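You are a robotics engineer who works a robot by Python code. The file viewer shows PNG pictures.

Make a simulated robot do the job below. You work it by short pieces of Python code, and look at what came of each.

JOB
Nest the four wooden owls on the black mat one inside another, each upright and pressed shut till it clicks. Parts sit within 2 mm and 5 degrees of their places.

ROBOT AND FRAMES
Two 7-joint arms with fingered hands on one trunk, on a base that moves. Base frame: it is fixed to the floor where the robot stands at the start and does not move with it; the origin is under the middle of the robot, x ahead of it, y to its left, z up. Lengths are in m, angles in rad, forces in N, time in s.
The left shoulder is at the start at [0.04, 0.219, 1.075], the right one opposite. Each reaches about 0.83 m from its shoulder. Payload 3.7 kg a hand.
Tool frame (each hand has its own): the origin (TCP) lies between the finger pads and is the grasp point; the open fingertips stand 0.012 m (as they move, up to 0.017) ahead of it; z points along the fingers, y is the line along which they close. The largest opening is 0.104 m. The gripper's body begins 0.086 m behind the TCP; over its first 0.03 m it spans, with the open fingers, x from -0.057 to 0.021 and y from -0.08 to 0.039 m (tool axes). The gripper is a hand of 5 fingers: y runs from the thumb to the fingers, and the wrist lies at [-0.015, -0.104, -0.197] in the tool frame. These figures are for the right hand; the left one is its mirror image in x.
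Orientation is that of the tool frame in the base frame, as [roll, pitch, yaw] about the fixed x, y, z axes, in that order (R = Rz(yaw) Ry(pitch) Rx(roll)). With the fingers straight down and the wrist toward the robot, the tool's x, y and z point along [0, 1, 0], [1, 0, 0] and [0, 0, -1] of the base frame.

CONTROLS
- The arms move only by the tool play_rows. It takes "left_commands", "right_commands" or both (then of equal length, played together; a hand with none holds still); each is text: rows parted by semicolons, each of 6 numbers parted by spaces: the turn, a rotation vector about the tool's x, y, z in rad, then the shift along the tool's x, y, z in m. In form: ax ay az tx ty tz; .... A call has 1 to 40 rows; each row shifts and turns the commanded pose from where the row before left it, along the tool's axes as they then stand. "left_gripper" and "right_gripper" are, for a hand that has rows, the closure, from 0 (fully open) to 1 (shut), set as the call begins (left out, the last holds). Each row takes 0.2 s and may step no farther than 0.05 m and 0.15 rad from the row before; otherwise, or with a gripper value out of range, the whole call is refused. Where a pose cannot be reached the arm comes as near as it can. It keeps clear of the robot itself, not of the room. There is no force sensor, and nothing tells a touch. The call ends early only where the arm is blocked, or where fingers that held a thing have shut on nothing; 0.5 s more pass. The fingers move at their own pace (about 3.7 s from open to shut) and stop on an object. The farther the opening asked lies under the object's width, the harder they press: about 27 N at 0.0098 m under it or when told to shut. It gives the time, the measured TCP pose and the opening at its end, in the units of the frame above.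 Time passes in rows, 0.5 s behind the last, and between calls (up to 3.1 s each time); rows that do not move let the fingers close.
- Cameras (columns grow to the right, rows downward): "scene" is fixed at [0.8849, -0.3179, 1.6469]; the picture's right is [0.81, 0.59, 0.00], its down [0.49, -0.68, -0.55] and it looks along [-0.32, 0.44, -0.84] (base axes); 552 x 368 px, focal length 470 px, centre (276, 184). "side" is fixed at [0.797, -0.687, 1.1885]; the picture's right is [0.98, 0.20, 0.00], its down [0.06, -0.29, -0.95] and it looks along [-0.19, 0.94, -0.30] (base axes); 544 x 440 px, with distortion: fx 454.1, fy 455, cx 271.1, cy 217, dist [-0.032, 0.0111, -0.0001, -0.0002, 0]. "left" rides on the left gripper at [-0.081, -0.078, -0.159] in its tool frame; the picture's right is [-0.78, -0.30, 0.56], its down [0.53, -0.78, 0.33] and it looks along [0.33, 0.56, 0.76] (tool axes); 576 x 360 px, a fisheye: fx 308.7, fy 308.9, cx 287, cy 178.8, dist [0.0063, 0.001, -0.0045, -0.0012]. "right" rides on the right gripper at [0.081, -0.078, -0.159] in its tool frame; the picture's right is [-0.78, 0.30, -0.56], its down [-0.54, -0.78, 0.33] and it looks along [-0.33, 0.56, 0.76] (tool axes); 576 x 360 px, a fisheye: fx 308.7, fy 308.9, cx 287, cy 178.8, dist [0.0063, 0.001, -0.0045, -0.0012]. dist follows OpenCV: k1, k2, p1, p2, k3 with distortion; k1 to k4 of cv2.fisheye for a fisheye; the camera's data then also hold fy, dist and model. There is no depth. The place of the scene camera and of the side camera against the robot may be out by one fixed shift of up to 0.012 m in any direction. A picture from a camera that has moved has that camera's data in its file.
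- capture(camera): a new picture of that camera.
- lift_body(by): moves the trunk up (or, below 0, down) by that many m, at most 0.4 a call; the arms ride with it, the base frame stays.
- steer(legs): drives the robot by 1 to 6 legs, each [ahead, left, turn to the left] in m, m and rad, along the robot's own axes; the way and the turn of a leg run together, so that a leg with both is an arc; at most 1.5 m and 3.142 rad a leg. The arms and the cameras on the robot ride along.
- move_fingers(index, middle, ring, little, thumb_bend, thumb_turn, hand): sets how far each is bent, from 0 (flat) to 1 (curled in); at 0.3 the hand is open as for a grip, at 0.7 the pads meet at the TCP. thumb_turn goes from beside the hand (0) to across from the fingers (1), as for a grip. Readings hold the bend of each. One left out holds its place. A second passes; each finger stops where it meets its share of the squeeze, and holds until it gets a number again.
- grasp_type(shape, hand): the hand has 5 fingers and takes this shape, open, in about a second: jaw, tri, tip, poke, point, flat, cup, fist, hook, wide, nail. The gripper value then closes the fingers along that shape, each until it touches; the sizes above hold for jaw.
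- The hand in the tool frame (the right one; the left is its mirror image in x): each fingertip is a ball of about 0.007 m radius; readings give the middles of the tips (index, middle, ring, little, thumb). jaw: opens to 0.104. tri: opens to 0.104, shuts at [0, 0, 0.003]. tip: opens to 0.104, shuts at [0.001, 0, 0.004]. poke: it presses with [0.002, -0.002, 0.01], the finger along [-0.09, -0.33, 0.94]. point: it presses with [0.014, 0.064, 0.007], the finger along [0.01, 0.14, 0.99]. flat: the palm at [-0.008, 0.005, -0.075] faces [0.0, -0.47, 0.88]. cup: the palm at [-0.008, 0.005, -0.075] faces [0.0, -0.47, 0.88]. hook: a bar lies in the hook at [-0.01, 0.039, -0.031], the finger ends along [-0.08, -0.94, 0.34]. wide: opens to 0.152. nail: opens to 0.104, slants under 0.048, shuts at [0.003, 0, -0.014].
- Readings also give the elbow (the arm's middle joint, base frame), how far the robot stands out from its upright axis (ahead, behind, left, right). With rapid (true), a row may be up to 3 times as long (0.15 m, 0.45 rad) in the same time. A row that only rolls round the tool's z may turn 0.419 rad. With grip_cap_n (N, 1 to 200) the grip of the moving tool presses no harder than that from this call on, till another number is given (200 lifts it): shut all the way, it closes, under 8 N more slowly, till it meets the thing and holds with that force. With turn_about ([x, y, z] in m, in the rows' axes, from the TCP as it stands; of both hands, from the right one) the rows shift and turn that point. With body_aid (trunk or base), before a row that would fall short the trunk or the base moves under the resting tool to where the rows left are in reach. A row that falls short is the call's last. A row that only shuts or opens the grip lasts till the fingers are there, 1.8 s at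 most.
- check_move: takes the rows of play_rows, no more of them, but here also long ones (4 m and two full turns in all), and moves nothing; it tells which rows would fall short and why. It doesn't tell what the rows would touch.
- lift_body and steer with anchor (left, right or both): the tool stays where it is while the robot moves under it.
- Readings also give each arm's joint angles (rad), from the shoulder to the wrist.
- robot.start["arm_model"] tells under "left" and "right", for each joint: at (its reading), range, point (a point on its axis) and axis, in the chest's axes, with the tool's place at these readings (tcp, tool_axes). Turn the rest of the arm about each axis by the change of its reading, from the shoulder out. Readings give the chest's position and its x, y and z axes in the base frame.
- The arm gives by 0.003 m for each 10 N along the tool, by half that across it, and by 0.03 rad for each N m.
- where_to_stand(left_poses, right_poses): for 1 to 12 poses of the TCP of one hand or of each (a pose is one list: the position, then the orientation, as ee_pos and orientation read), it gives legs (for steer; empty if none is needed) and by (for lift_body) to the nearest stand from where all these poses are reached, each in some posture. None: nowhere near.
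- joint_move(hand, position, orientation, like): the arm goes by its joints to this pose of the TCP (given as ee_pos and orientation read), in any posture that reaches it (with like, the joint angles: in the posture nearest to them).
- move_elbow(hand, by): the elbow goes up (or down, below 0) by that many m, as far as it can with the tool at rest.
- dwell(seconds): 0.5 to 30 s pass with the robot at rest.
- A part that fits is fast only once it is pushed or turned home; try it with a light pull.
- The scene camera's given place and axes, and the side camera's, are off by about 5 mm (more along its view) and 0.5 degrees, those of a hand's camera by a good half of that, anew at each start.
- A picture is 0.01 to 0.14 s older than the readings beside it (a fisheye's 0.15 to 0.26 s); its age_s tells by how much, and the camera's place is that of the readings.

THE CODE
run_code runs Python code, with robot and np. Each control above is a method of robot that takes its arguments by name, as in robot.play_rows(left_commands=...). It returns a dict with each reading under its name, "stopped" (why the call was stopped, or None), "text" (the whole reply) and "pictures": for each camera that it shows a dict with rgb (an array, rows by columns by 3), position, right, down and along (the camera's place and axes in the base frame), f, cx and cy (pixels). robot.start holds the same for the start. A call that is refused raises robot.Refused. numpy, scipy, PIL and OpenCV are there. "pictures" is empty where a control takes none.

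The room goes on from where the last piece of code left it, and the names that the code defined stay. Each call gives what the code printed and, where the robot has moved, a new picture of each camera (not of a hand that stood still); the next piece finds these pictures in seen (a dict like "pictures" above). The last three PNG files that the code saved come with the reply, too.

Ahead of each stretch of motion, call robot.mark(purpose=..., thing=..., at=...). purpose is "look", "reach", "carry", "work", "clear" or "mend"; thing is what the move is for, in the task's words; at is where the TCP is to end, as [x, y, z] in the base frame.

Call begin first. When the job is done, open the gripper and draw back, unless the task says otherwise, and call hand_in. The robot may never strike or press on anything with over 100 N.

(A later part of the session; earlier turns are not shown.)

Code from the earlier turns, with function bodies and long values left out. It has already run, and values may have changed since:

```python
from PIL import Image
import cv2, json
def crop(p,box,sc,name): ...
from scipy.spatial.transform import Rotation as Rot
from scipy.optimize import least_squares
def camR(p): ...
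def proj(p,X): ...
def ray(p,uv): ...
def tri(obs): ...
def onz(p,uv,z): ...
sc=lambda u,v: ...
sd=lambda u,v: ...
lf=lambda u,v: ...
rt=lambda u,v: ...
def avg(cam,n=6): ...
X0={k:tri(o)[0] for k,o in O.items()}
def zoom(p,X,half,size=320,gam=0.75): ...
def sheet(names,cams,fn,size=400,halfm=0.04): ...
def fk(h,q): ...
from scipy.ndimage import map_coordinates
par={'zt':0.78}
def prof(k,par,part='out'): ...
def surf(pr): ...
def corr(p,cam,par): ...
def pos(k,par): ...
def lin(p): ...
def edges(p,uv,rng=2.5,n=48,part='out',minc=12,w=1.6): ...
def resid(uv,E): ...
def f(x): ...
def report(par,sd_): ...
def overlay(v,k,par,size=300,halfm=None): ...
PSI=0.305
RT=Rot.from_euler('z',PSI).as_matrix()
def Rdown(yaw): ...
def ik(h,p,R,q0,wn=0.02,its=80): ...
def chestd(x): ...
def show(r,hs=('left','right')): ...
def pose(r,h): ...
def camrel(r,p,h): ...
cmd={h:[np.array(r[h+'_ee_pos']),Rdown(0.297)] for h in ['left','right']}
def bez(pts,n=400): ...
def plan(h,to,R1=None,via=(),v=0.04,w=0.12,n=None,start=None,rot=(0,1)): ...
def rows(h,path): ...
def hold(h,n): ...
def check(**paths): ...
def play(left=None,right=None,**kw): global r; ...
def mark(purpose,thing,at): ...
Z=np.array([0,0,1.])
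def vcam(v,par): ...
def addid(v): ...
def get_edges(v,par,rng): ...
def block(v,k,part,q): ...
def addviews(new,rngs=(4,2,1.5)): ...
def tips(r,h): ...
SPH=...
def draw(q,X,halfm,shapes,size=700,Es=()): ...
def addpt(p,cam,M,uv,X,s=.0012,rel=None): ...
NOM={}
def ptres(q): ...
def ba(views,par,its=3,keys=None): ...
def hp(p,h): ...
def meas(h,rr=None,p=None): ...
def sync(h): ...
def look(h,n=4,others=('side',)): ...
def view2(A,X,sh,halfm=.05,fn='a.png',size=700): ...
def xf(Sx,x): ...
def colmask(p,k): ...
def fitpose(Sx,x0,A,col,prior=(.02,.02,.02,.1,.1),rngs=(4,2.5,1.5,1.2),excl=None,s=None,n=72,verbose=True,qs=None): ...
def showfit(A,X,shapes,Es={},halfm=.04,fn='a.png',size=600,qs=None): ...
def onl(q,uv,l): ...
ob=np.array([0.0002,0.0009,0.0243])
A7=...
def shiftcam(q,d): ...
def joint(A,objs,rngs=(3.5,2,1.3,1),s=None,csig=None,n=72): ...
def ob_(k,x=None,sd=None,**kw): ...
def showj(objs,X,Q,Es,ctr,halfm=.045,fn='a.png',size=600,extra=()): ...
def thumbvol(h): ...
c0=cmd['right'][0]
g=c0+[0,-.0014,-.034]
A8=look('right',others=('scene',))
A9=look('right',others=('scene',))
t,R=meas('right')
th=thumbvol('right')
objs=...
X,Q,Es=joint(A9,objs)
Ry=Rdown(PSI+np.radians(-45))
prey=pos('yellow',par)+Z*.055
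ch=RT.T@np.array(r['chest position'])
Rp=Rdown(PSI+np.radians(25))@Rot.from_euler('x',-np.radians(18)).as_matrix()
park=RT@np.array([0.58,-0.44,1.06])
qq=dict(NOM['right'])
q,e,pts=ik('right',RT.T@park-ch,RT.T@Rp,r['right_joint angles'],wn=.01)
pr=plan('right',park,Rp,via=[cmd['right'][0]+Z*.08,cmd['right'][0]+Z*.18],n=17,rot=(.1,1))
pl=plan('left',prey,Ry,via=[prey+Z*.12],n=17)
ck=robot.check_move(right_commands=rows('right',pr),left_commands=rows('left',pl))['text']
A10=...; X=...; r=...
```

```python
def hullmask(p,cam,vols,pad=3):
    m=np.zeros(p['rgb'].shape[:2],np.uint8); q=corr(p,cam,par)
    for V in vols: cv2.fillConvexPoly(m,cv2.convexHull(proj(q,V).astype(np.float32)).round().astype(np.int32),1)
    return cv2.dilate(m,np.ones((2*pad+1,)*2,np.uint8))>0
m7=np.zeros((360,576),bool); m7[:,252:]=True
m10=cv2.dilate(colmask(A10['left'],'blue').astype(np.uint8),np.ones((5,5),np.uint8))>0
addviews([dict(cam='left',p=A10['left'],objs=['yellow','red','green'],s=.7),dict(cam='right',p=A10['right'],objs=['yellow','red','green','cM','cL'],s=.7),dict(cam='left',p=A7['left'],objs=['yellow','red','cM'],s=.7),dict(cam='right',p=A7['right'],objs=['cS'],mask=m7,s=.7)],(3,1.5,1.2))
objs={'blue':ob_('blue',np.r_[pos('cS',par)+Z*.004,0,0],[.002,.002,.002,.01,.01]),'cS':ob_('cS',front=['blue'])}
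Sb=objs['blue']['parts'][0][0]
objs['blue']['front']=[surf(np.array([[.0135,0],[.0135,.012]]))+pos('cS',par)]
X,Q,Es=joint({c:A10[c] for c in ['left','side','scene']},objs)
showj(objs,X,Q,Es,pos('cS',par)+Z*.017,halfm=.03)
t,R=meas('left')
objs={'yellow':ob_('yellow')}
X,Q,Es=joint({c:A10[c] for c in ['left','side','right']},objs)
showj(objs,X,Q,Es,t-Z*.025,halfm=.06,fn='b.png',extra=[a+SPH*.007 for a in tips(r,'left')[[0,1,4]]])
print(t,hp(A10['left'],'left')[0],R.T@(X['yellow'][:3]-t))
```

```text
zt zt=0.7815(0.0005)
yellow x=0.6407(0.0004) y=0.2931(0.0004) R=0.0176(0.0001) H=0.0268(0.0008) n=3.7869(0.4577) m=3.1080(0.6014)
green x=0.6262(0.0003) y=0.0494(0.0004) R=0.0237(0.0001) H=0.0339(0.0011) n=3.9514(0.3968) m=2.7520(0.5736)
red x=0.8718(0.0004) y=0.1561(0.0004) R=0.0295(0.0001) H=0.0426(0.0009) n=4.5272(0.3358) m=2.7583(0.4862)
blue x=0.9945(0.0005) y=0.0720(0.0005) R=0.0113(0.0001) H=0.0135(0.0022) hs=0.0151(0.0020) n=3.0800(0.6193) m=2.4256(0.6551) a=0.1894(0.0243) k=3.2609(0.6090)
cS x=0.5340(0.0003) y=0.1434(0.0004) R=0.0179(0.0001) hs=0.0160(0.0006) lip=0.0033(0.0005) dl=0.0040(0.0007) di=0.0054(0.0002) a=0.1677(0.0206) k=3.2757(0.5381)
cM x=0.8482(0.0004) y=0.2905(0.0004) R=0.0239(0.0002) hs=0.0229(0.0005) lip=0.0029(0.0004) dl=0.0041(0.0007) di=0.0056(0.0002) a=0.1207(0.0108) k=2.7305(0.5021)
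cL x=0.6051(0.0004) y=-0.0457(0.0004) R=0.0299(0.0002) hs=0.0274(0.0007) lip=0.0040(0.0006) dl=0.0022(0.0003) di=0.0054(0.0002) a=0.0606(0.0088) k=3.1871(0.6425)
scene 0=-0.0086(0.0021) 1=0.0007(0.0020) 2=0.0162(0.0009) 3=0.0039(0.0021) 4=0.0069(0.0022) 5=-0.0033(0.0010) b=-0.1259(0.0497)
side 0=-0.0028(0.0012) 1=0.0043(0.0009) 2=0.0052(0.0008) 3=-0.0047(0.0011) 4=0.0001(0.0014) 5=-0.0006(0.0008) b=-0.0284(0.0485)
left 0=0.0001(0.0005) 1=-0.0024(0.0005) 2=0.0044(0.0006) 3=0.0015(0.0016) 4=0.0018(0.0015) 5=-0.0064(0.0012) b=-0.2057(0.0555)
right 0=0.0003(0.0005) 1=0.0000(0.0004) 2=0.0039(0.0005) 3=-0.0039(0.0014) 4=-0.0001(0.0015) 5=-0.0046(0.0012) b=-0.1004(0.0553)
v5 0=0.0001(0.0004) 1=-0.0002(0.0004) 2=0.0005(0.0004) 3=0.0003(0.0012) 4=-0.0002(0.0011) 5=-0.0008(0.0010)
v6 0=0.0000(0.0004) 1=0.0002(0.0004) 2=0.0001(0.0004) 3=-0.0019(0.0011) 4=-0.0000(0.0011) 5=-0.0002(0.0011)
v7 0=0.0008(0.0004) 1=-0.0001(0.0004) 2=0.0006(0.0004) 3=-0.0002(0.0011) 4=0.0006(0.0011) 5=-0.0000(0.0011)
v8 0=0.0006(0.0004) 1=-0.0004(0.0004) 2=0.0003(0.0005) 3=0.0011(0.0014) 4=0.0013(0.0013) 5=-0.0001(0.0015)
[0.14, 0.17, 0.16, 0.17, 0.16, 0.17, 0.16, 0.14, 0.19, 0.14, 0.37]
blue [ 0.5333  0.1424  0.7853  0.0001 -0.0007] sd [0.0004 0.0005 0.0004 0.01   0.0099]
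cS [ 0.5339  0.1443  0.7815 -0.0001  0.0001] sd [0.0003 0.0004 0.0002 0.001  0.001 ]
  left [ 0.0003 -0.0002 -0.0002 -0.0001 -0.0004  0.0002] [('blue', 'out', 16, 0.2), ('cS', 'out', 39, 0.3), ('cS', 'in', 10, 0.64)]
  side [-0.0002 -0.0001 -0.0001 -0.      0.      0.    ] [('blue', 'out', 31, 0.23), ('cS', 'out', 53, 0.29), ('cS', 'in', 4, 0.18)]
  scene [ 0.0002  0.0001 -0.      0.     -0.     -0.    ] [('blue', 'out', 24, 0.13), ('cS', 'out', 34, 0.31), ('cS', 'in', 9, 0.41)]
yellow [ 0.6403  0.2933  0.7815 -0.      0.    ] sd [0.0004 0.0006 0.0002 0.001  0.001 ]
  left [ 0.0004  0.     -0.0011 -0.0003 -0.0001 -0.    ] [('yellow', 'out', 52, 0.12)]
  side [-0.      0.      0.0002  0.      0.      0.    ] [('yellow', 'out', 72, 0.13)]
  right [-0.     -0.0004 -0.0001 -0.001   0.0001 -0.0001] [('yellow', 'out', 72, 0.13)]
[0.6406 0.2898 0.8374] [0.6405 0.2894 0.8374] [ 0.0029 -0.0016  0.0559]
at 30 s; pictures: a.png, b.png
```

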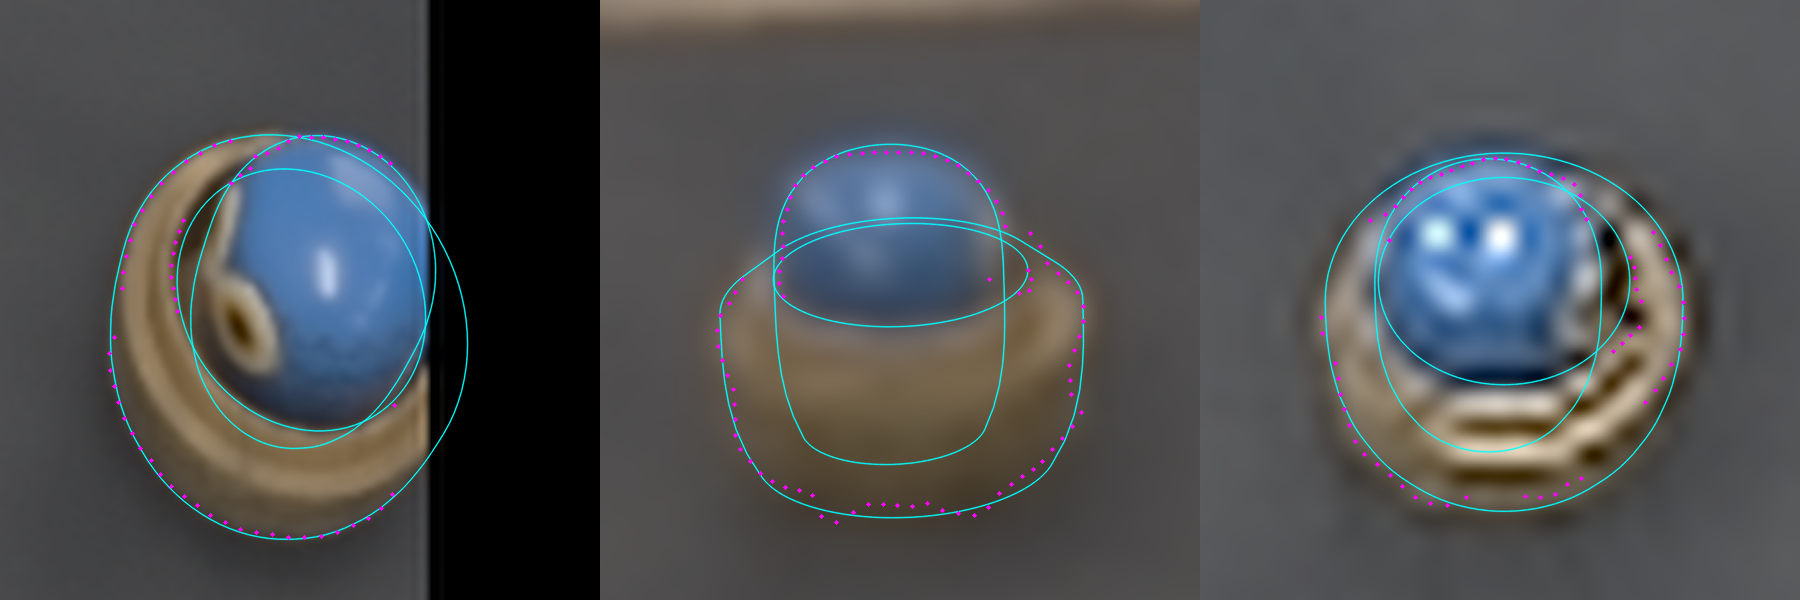

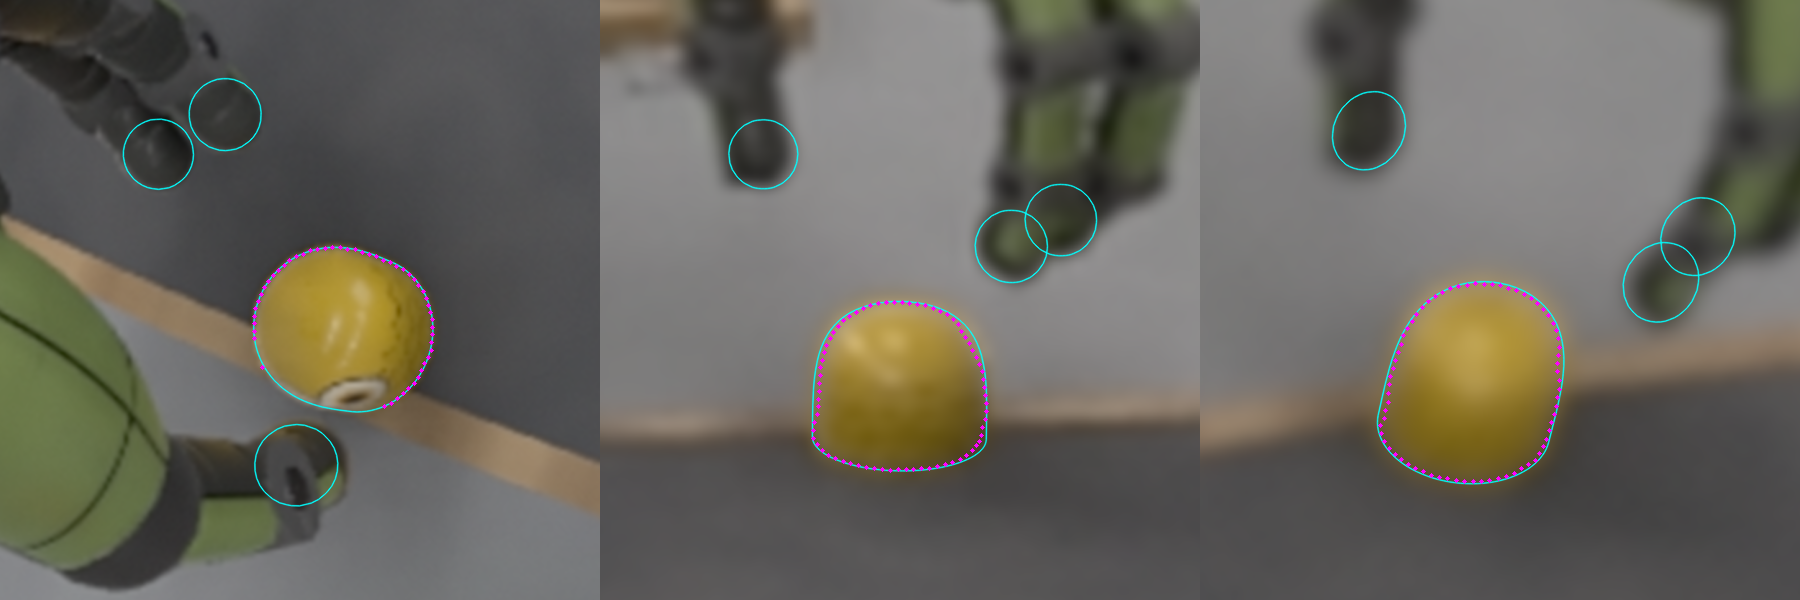

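```python
sync('left')
gy=np.array([-.0005,-.0003,0.0173])
g=pos('yellow',par)-Ry@gy
mark('reach','head of the yellow owl',g)
play(left=plan('left',g,Ry,via=[g+Z*.03],n=5),left_gripper=0.52)
A11=look('left',others=('side','right'))
t,R=meas('left')
objs={'yellow':ob_('yellow',front=[thumbvol('left')],frontc={c:[a+SPH*.008 for a in tips(r,'left')[:2]] for c in ['side','right']})}
X,Q,Es=joint(A11,objs)
showj(objs,X,Q,Es,t,halfm=.045,extra=[a+SPH*.007 for a in tips(r,'left')[[0,1,4]]])
def intool(h,q,x):
    qn=corr(NOM[h],h,par); R=camR(q)@camR(qn).T; t=q['position']-R@qn['position']
    return R.T@(x[:3]-t),R.T@Rot.from_rotvec([x[3],x[4],0]).apply(Z),t,R
print(intool('left',Q['left'],X['yellow'])[:3])
```

```text
t 31.0 stopped None base [0.23, -0.0191, 0.298] chest [0.2375, -0.0193, 1.0789]
left [0.6406, 0.2948, 0.7994] [3.139, 0.0, 1.086] w 0.0502 tri 
  bend [0.5, 0.51, 0.95, 0.96, 0.51, 1.0] 
  tips [[-0.0083, 0.0322, 0.0045], [0.0079, 0.0317, 0.0032], [0.0248, -0.0074, -0.0556], [0.0362, -0.0077, -0.0612], [0.0013, -0.0331, 0.0024]] 
  q [0.785, 0.897, -0.82, 1.911, 1.154, -1.141, 0.005] elbow [0.292, 0.4754, 0.9394]
  err mm [-0.6  1.4  0.6] rot [-0.0012 -0.0023 -0.0044]
yellow [ 0.64    0.2935  0.7814 -0.     -0.    ] sd [0.0004 0.0006 0.0002 0.001  0.001 ]
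  left [ 0.0006 -0.0002 -0.     -0.0003 -0.0005 -0.0002] [('yellow', 'out', 51, 0.12)]
  side [ 0.      0.0001  0.0002  0.      0.     -0.    ] [('yellow', 'out', 60, 0.17)]
  right [-0.     -0.0005  0.     -0.0009  0.0001 -0.0002] [('yellow', 'out', 72, 0.24)]
(array([-0.0011, -0.0002,  0.0177]), array([ 0.0039,  0.0047, -1.    ]), array([0.6405, 0.2944, 0.7991]))
at 31 s; pictures: scene, left, side, a.png
```

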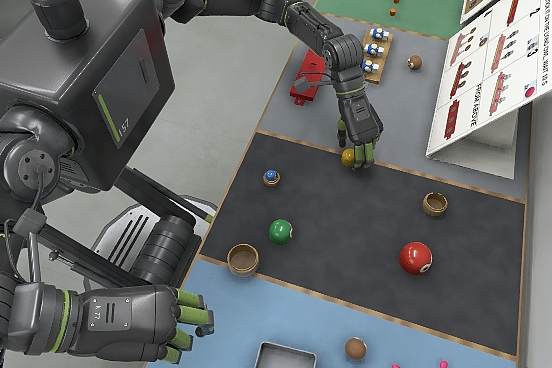

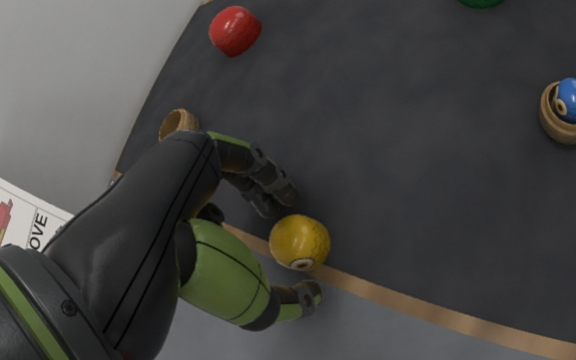

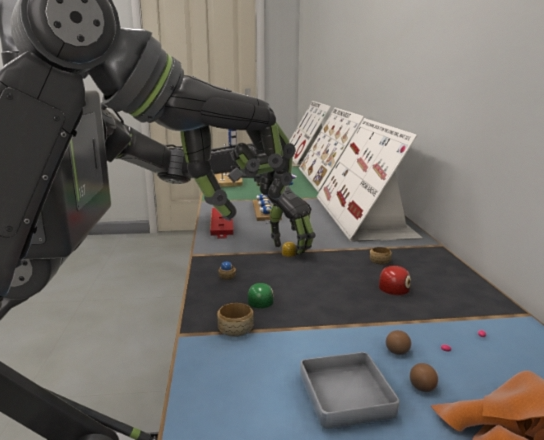

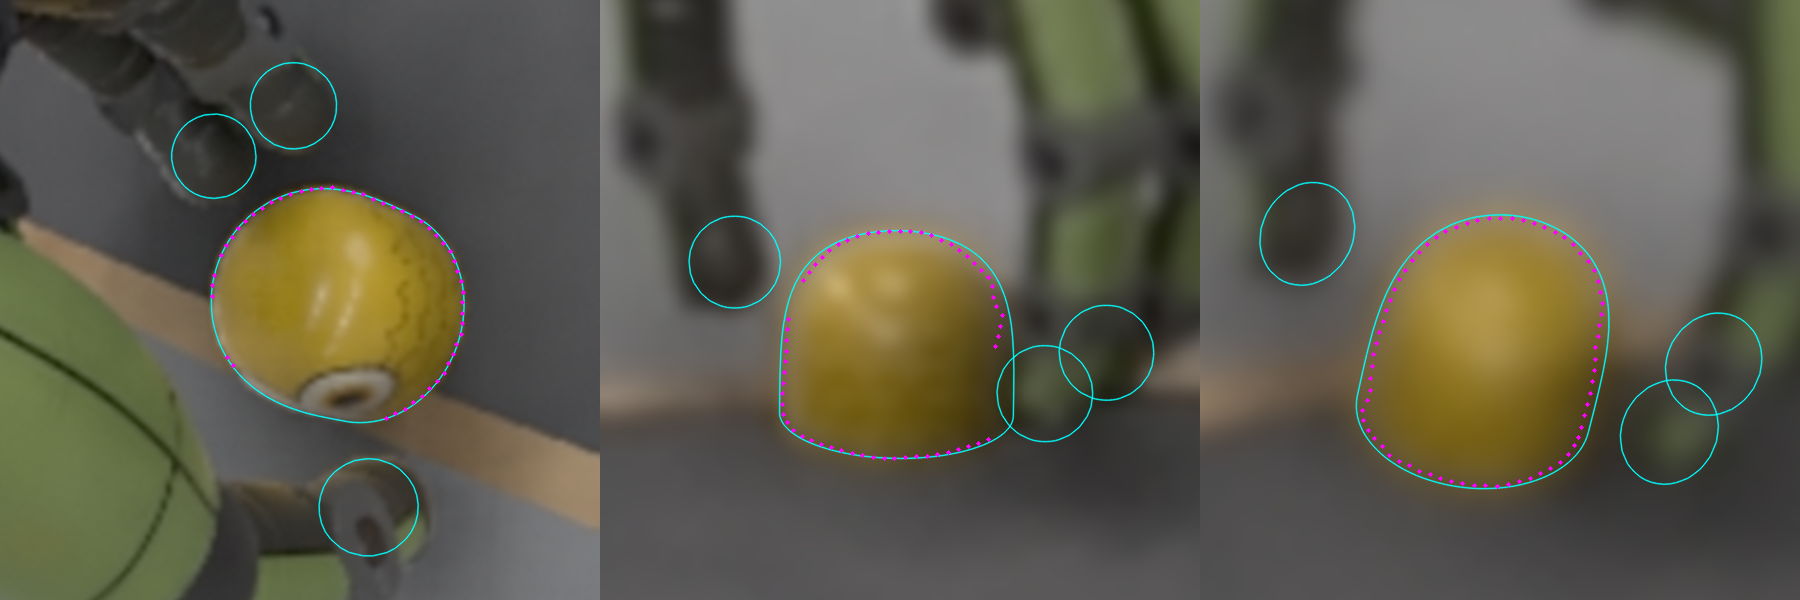

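```python
play(left=hold('left',1),left_gripper=1.0,grip_cap_n=20)
A12=look('left',others=('side','right'))
t,R=meas('left')
def fingvol(h):
    t,R=meas(h); return [np.vstack([np.array(a)+SPH*.008,np.array(a)+[0,.016,-.018]+SPH*.009])@R.T+t for a in r[h+'_fingertips'][:2]]
objs={'yellow':ob_('yellow',sd=[.002,.002,.001,.05,.05],front=[thumbvol('left')],frontc={c:fingvol('left') for c in ['side','right']})}
X,Q,Es=joint(A12,objs)
showj(objs,X,Q,Es,t,halfm=.04,extra=[a+SPH*.007 for a in tips(r,'left')[[0,1,4]]])
print(intool('left',Q['left'],X['yellow'])[:3])
```

```text
t 32.7 stopped None base [0.23, -0.0191, 0.298] chest [0.2374, -0.0193, 1.0789]
left [0.6402, 0.2939, 0.7999] [3.139, -0.002, 1.086] w 0.0254 tri 
  bend [0.6, 0.61, 0.98, 0.99, 0.59, 1.0] 
  tips [[-0.0087, 0.0201, 0.0049], [0.0092, 0.0191, 0.0045], [0.0249, -0.0069, -0.0603], [0.0358, -0.0069, -0.0655], [0.0004, -0.021, 0.0034]] 
  q [0.787, 0.895, -0.82, 1.909, 1.154, -1.143, 0.005] elbow [0.2917, 0.4741, 0.9412]
  err mm [-1.   0.5  1.1] rot [ 0.0006 -0.0032 -0.0044]
yellow [ 0.6398  0.2942  0.7812 -0.0017  0.0038] sd [0.0006 0.0008 0.0005 0.0186 0.0291]
  left [-0.0003 -0.0004 -0.0008 -0.0006  0.0006 -0.0002] [('yellow', 'out', 45, 0.12)]
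  side [ 0.0001  0.0001  0.0002  0.      0.     -0.    ] [('yellow', 'out', 37, 0.05)]
  right [ 0.0001 -0.0003 -0.0001 -0.0009 -0.0002 -0.0006] [('yellow', 'out', 36, 0.17)]
(array([-0.0005, -0.0014,  0.0177]), array([ 0.0055,  0.0075, -1.    ]), array([0.6412, 0.294 , 0.7989]))
at 33 s; pictures: scene, left, side, a.png
```

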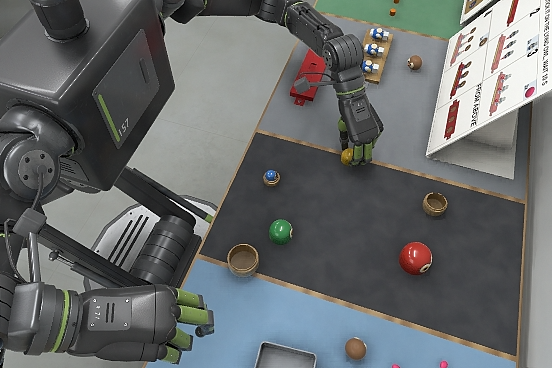

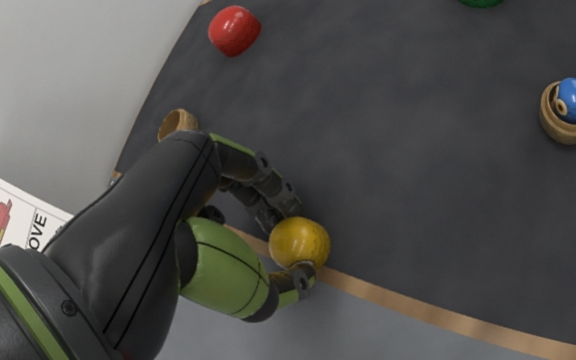

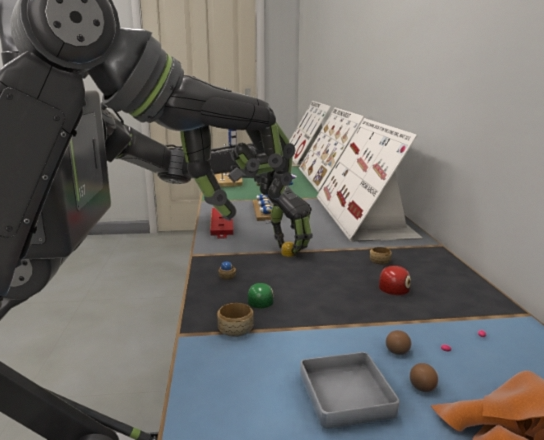

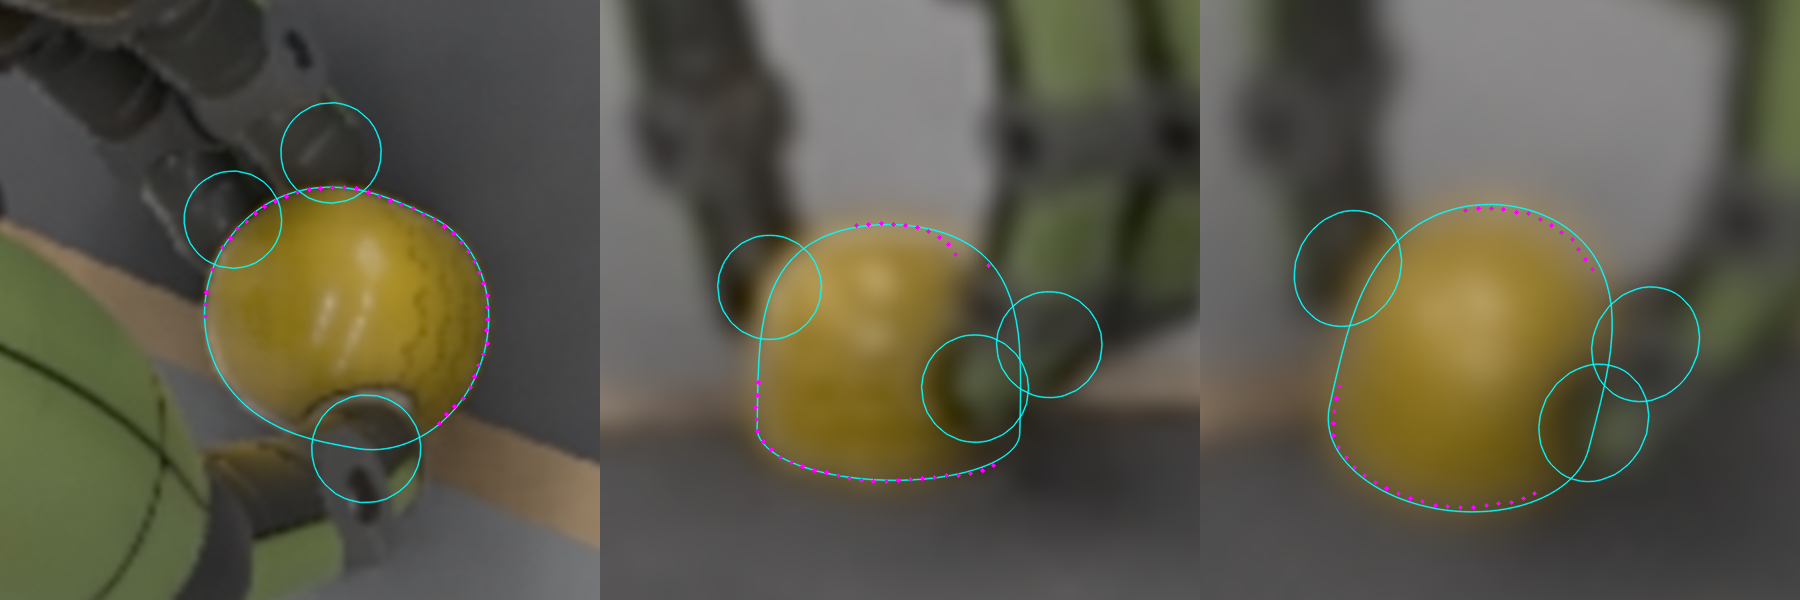

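```python
oy=np.array([-0.0005,-0.0014,0.0177])
Rs=Rdown(PSI+np.radians(-68))
hov=pos('cS',par)+Z*0.066-Rs@oy
sync('left')
path=plan('left',hov,Rs,via=[cmd['left'][0]+Z*.07,hov+Z*.03],v=.035,rot=(.1,1))
ck=robot.check_move(left_commands=rows('left',path+plan('left',hov-Z*.06,start=path[-1])))['text']; print(ck,len(path))
if ck.startswith('every row'):
    mark('carry','head of the yellow owl',hov-Z*.05)
    play(left=path)
    A13=look('left',others=('side','scene'))
    t,R=meas('left'); th=thumbvol('left')
    objs={'yellow':ob_('yellow',np.r_[t+R@oy,0,0],sd=[.002,.002,.001,.05,.05],front=[th],frontc={c:fingvol('left') for c in ['side','scene']}),
      'blue':ob_('blue',np.r_[pos('cS',par)+Z*.004,0,0],[.002,.002,.002,.01,.01],front=['yellow',surf(np.array([[.0135,0],[.0135,.012]]))+pos('cS',par)]),'cS':ob_('cS',front=['blue','yellow',th])}
    X,Q,Es=joint(A13,objs)
    showj(objs,X,Q,Es,t-Z*.04,halfm=.055)
    print(intool('left',Q['left'],X['yellow'])[:3], X['cS'][:3]-X['yellow'][:3])
    Image.fromarray(draw(Q['left'],pos('cS',par)+Z*.02,.03,[],900)).save('b.png')
```

```text
every row is in reach
left fingertips at the last pose, as now bent (base frame): [[0.541, 0.122, 0.8], [0.555, 0.134, 0.8], [0.55, 0.164, 0.864], [0.559, 0.171, 0.87], [0.522, 0.159, 0.801]] 10
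t 35.1 stopped None base [0.23, -0.0191, 0.298] chest [0.2374, -0.0197, 1.0789]
left [0.5343, 0.1448, 0.8637] [-3.136, 0.0, 0.692] w 0.0235 tri 
  bend [0.6, 0.61, 1.0, 1.0, 0.59, 1.0] 
  tips [[-0.0087, 0.0201, 0.0049], [0.0076, 0.0188, 0.004], [0.0257, -0.005, -0.0651], [0.0369, -0.0048, -0.0699], [0.0004, -0.021, 0.0034]] 
  q [0.901, 0.766, -0.883, 2.354, 1.227, -1.386, 0.178] elbow [0.3364, 0.458, 0.9389]
  err mm [-1.   2.2 -1.5] rot [0.0043 0.0036 0.003 ]
yellow [ 0.5334  0.144   0.8458  0.0505 -0.0098] sd [0.0005 0.0005 0.0004 0.0184 0.0309]
blue [ 0.5335  0.1411  0.7855  0.001  -0.0005] sd [0.0005 0.0005 0.0005 0.01   0.01  ]
cS [ 0.534   0.1436  0.7815 -0.0001  0.    ] sd [0.0003 0.0004 0.0002 0.001  0.001 ]
  left [ 0.0003 -0.0003  0.0005  0.0001 -0.0012 -0.0002] [('yellow', 'out', 39, 0.08), ('blue', 'out', 4, 0.45), ('cS', 'out', 51, 0.25), ('cS', 'in', 13, 0.44)]
  side [-0.     -0.0001 -0.0002 -0.     -0.      0.    ] [('yellow', 'out', 34, 0.13), ('blue', 'out', 27, 0.09), ('cS', 'out', 52, 0.18), ('cS', 'in', 4, 0.43)]
  scene [-0.      0.0002  0.0001  0.      0.     -0.    ] [('blue', 'out', 16, 0.24), ('cS', 'out', 42, 0.15), ('cS', 'in', 11, 0.41)]
(array([-0.0003, -0.0019,  0.0179]), array([-0.0389,  0.0297, -0.9988]), array([0.5349, 0.1427, 0.8637])) [ 0.0005 -0.0004 -0.0643]
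at 35 s; pictures: scene, left, side, a.png, b.png
```

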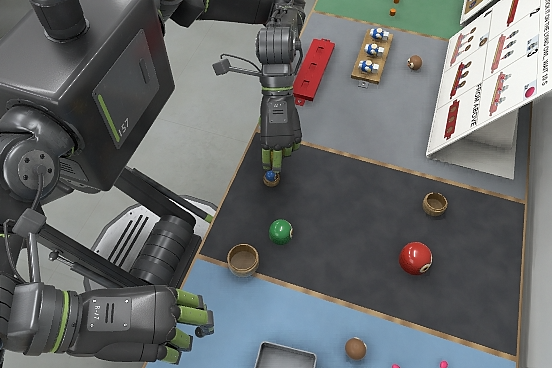

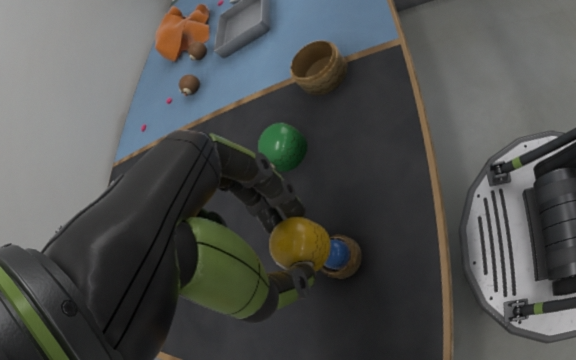

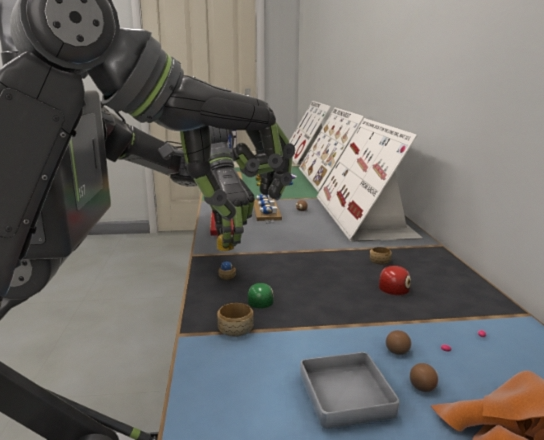

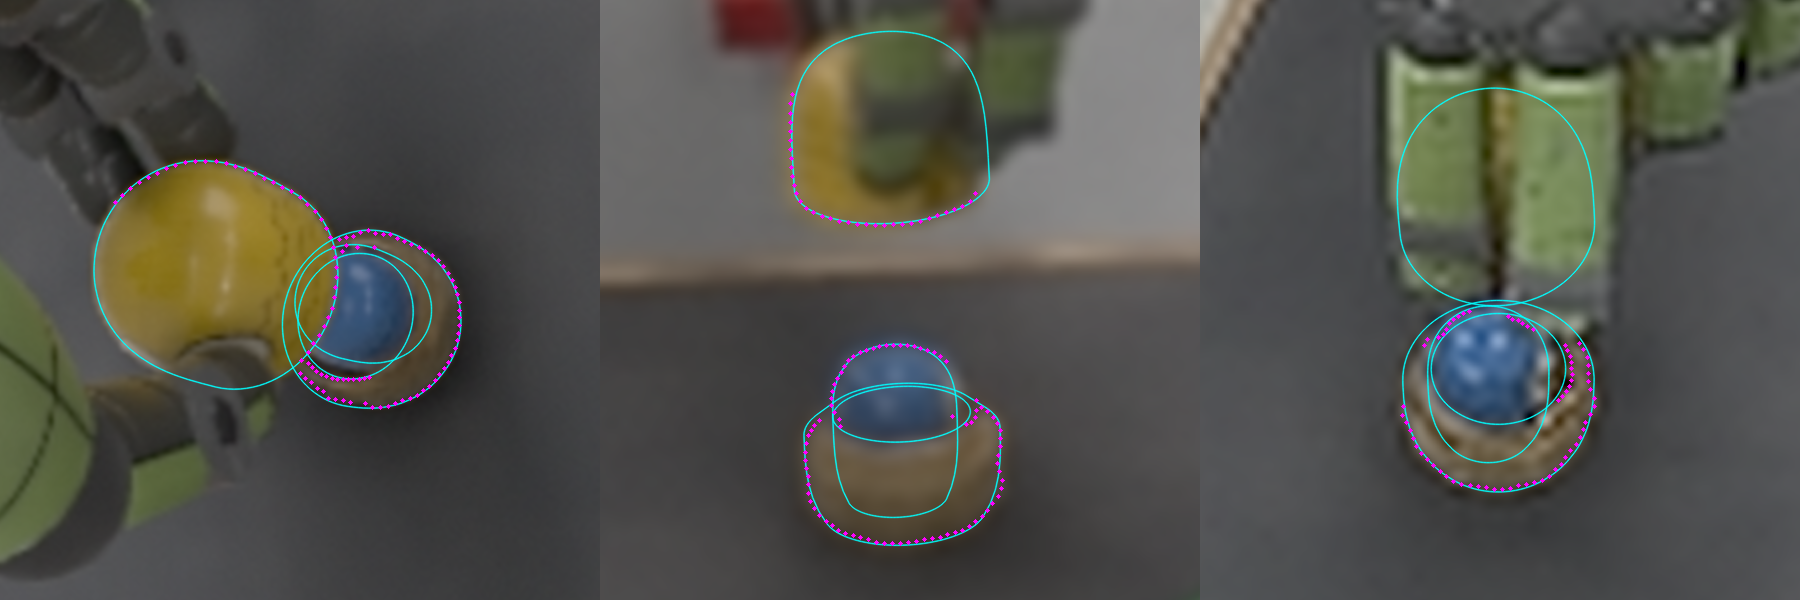

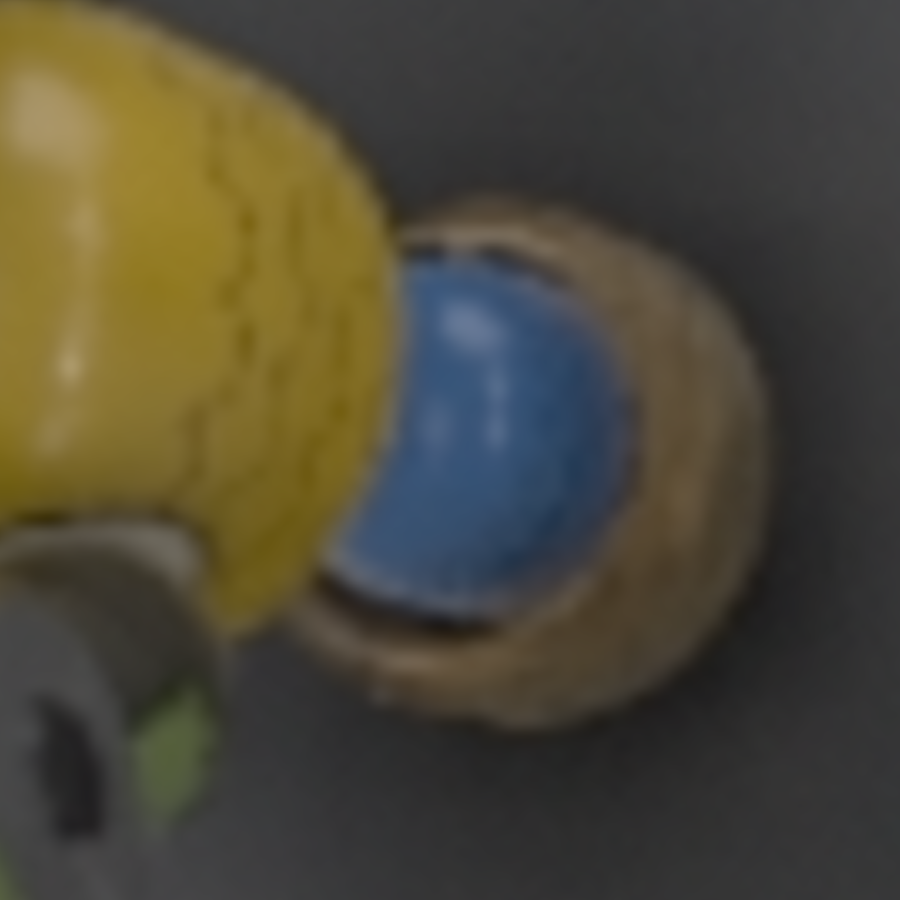

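```python
def cmpimg(ps,box,sc_=8,fn='a.png'):
    ims=[]
    for p in ps:
        im=lin(p)[box[1]:box[3],box[0]:box[2]]; im=cv2.resize(im,None,fx=sc_,fy=sc_,interpolation=cv2.INTER_CUBIC)
        im=(255*np.clip(im/np.percentile(im,99.7),0,1)**.8).astype(np.uint8)
        for a in range(0,im.shape[1],sc_*10): im[::4,a]=(0,255,255)
        for a in range(0,im.shape[0],sc_*10): im[a,::4]=(0,255,255)
        ims.append(im)
    Image.fromarray(np.hstack(ims)).save(fn)
cmpimg([A11['left'],A12['left'],A13['left']],(260,200,340,290),7)
for A in (A11,A12,A13):
    qn=dict(A['left']); Rf=Rdown(0); qn['position']=Rf@NOM['left']['position']; qn['right'],qn['down'],qn['along']=(Rf@camR(NOM['left'])).T
    th=np.vstack([np.array([0,-.021,.004])+SPH*.011,np.array([0,-.025,-.017])+SPH*.012])@Rf.T
    objs={'yellow':ob_('yellow',np.r_[Rf@oy,0,0],sd=[.002,.002,.001,.1,.1],front=[th])}
    X_,Q_,E_=joint({'left':qn},objs,csig={'left':[1e-6]*6},s={'left':.25},n=144)
    print(intool('left',Q_['left'],X_['yellow'])[:2])
```

```text
yellow [-0.0004 -0.0011 -0.017   0.026  -0.0111] sd [0.0001 0.0001 0.0004 0.0164 0.021 ]
  left [-0.  0. -0. -0.  0.  0.] [('yellow', 'out', 91, 0.1)]
(array([-0.0011, -0.0004,  0.017 ]), array([-0.026 , -0.0111, -0.9996]))
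yellow [-0.0017 -0.0007 -0.0168  0.0199 -0.0149] sd [0.0001 0.0001 0.0004 0.0178 0.0212]
  left [ 0.  0. -0. -0.  0. -0.] [('yellow', 'out', 88, 0.09)]
(array([-0.0007, -0.0017,  0.0168]), array([-0.0199, -0.0149, -0.9997]))
yellow [-0.0018 -0.0003 -0.0177  0.0418  0.0172] sd [0.0002 0.0002 0.0005 0.0176 0.0241]
  left [ 0. -0.  0. -0. -0. -0.] [('yellow', 'out', 75, 0.1)]
(array([-0.0003, -0.0018,  0.0177]), array([-0.0418,  0.0172, -0.999 ]))
at 35 s; pictures: a.png
```

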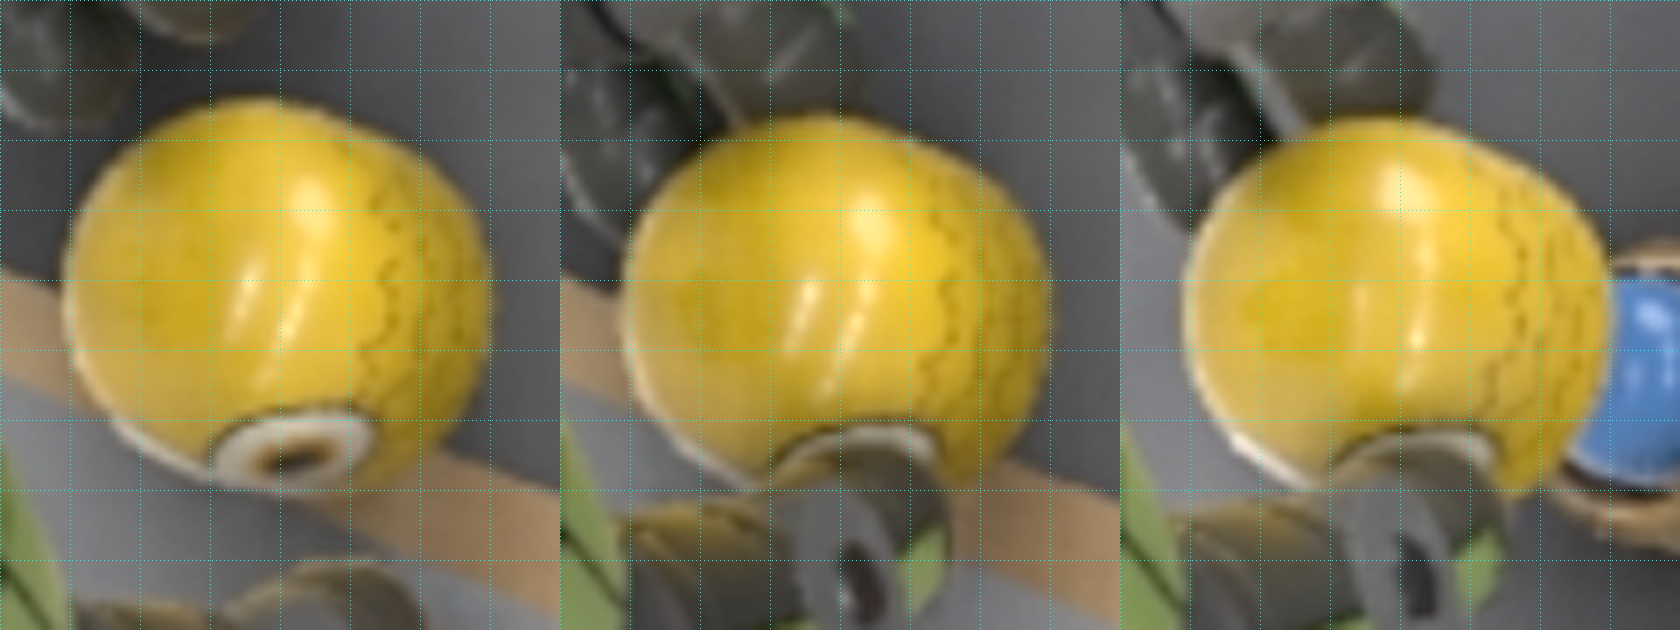

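```python
def hpimg(p):
    g=np.log(lin(p).mean(2)+5).astype(np.float32); return cv2.GaussianBlur(g,(0,0),.6)-cv2.GaussianBlur(g,(0,0),2.0)
def track(k,p0,p1,o0,tipth,h='left',zmax=.72,x0=None,fn=None):
    """pose change in the tool frame of a head that stood upright at o0 in picture p0"""
    q=corr(NOM[h],h,par); F=np.diag([1.,-1,-1]); R_,H_,n_,m_=[par[k+'.'+a] for a in 'RHnm']
    zz,aa=np.meshgrid(np.linspace(.06,zmax,40)*H_,np.linspace(0,2*np.pi,360,endpoint=False)); rr=R_*(1-(zz/H_)**n_)**(1/m_)
    L=np.stack([rr*np.cos(aa),rr*np.sin(aa),-zz],-1).reshape(-1,3); N=np.stack([np.cos(aa),np.sin(aa),-(R_/H_)*(n_/m_)*(zz/H_)**(n_-1)],-1).reshape(-1,3); N/=np.linalg.norm(N,axis=1)[:,None]
    v=q['position']-o0-L; v/=np.linalg.norm(v,axis=1)[:,None]
    th=np.vstack([np.array(tipth)+SPH*.011,np.array(tipth)+[0,-.004,-.02]+SPH*.012]); m=np.zeros((360,576),np.uint8); cv2.fillConvexPoly(m,cv2.convexHull(proj(q,th).astype(np.float32)).round().astype(np.int32),1); m=cv2.dilate(m,np.ones((5,5),np.uint8))>0
    u0=proj(q,L+o0); ok=((N*v).sum(1)>.28)&~m[u0[:,1].round().astype(int),u0[:,0].round().astype(int)]
    Sx=surf(prof(k,par))@F; hl=cv2.convexHull(proj(q,Sx+o0).astype(np.float32))
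    ok&=np.array([cv2.pointPolygonTest(hl,(float(a),float(b)),True)>4 for a,b in u0]); L=L[ok]; u0=u0[ok]
    H0,H1=hpimg(p0),hpimg(p1); T=map_coordinates(H0,u0.T[::-1],order=3); c=np.array([0,0,-H_*.45])
    from scipy.ndimage import spline_filter
    H1s=spline_filter(H1.astype(float)); mv=lambda Pn,x:(Pn-c)@Rot.from_rotvec(x[3:]).as_matrix().T+c+o0+x[:3]
    def E_(p,x):
        E=edges(p,proj(q,mv(Sx,x)),3,n=120); cm=colmask(p,k); u=np.round(E[:,:2]-E[:,2:4]*2.5).astype(int); return E[cm[u[:,1],u[:,0]]&~m[u[:,1],u[:,0]]]
    E0=E_(p0,np.zeros(6)); b0=resid(proj(q,Sx+o0),E0); a0=np.arctan2(E0[:,3],E0[:,2])
    best=None; x0=np.zeros(6) if x0 is None else x0
    E1=E_(p1,x0); a1=np.arctan2(E1[:,3],E1[:,2]); W=np.exp((np.cos(a1[:,None]-a0[None])-1)/.03); bb=W@b0/(W.sum(1)+1e-3)
    sT=T.std()
    def f(x): return np.r_[(map_coordinates(H1s,proj(q,mv(L,x)).T[::-1],order=3,prefilter=False)-T)/sT*.5,(resid(proj(q,mv(Sx,x)),E1)-bb)/.3]
    for ax in (-.06,0,.06):
        for ay in (-.06,0,.06):
            so=least_squares(f,x0+[0,0,0,ax,ay,0],loss='cauchy',x_scale=[.001]*3+[.05]*3,max_nfev=25)
            if best is None or so.cost<best.cost: best=so
    x=best.x; T1=map_coordinates(H1,proj(q,mv(L,x)).T[::-1],order=3)
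    foot=mv(np.zeros((1,3)),x)[0]; up=Rot.from_rotvec(x[3:]).apply([0,0,-1.])
    print('track',x,'corr %.2f'%np.corrcoef(T,T1)[0,1],'foot',foot,'up',up,'edge mad %.2f'%np.median(np.abs(resid(proj(q,mv(Sx,x)),E1)-bb)))
    return foot,up,x
track('yellow',A11['left'],A12['left'],np.array([-.0011,-.0002,.0177]),r['left_fingertips'][4]);
foot,up,xt=track('yellow',A11['left'],A13['left'],np.array([-.0011,-.0002,.0177]),r['left_fingertips'][4])
```

```text
track [ 0.0006 -0.0012 -0.     -0.0014  0.0048 -0.0167] corr 0.87 foot [-0.0004 -0.0014  0.0177] up [-0.0048 -0.0014 -1.    ] edge mad 0.12
track [ 0.0004 -0.0014  0.      0.0193  0.0432  0.0281] corr 0.67 foot [-0.0002 -0.0019  0.0177] up [-0.0435  0.0187 -0.9989] edge mad 0.11
at 35 s; pictures: none, as the robot has not moved
```

```python
def level(R,up):
    u=R@up; u=u/np.linalg.norm(u); ax=np.cross(u,Z); return Rot.from_rotvec(ax/np.linalg.norm(ax)*np.arcsin(np.linalg.norm(ax))).as_matrix()@R
_,_,t,R=intool('left',Q['left'],X['yellow']); cmd['left']=[t,R]
R1=level(R,up); cup=X['cS'][:3].copy()
g=cup+Z*.0245-R1@foot
play(left=plan('left',g,R1,via=[g+Z*.03],n=6,rot=(0,.6)))
A14=look('left',others=('side','scene'))
t,R=meas('left'); th=thumbvol('left')
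foot,up,xt=track('yellow',A11['left'],A14['left'],np.array([-.0011,-.0002,.0177]),r['left_fingertips'][4],x0=xt)
u=R@up
objs={'yellow':ob_('yellow',np.r_[t+R@foot,-u[1],u[0]],sd=[.002,.002,.001,.015,.015],front=[th],frontc={c:fingvol('left') for c in ['side','scene']},cams=['left','side']),'cS':ob_('cS',front=['yellow',th],frontc={c:fingvol('left') for c in ['scene']})}
objs['cS']['parts']=objs['cS']['parts'][:1]
X,Q,Es=joint(A14,objs)
showj(objs,X,Q,Es,t-Z*.018,halfm=.038)
print(intool('left',Q['left'],X['yellow'])[:3], X['cS'][:3]-X['yellow'][:3])
showfit(A14,t-Z*.018,[],halfm=.038,fn='b.png')
```

```text
t 36.8 stopped None base [0.23, -0.0191, 0.298] chest [0.2374, -0.0197, 1.0789]
left [0.5367, 0.1429, 0.8239] [3.124, 0.044, 0.688] w 0.0234 tri 
  bend [0.6, 0.61, 1.0, 1.0, 0.59, 1.0] 
  tips [[-0.0087, 0.0201, 0.0049], [0.0076, 0.0188, 0.004], [0.0246, -0.005, -0.0657], [0.0369, -0.0048, -0.0699], [0.0004, -0.021, 0.0034]] 
  q [0.782, 0.796, -0.913, 2.306, 1.173, -1.269, 0.098] elbow [0.3116, 0.4585, 0.9204]
  err mm [ 1.1 -0.1  0.2] rot [ 0.0006  0.0011 -0.0021]
track [ 0.0001 -0.0018 -0.0006  0.0161  0.0379  0.0252] corr 0.67 foot [-0.0005 -0.0022  0.0171] up [-0.0381  0.0156 -0.9992] edge mad 0.14
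yellow [ 0.5351  0.1424  0.8056 -0.0004  0.0058] sd [0.0004 0.0005 0.0004 0.0125 0.0142]
cS [ 0.534   0.1437  0.7815 -0.      0.    ] sd [0.0004 0.0005 0.0002 0.001  0.001 ]
  left [ 0.0001 -0.0005 -0.0002 -0.0003 -0.0002 -0.0003] [('yellow', 'out', 35, 0.12), ('cS', 'out', 29, 0.2)]
  side [-0.  0.  0.  0.  0.  0.] [('yellow', 'out', 34, 0.33), ('cS', 'out', 48, 0.15)]
  scene [ 0.      0.0001  0.      0.     -0.     -0.    ] [('cS', 'out', 8, 0.11)]
(array([-0.0006, -0.0022,  0.0173]), array([-0.0397,  0.0225, -0.999 ]), array([0.5373, 0.1418, 0.8229])) [-0.0011  0.0013 -0.0241]
at 37 s; pictures: scene, left, side, a.png, b.png
```

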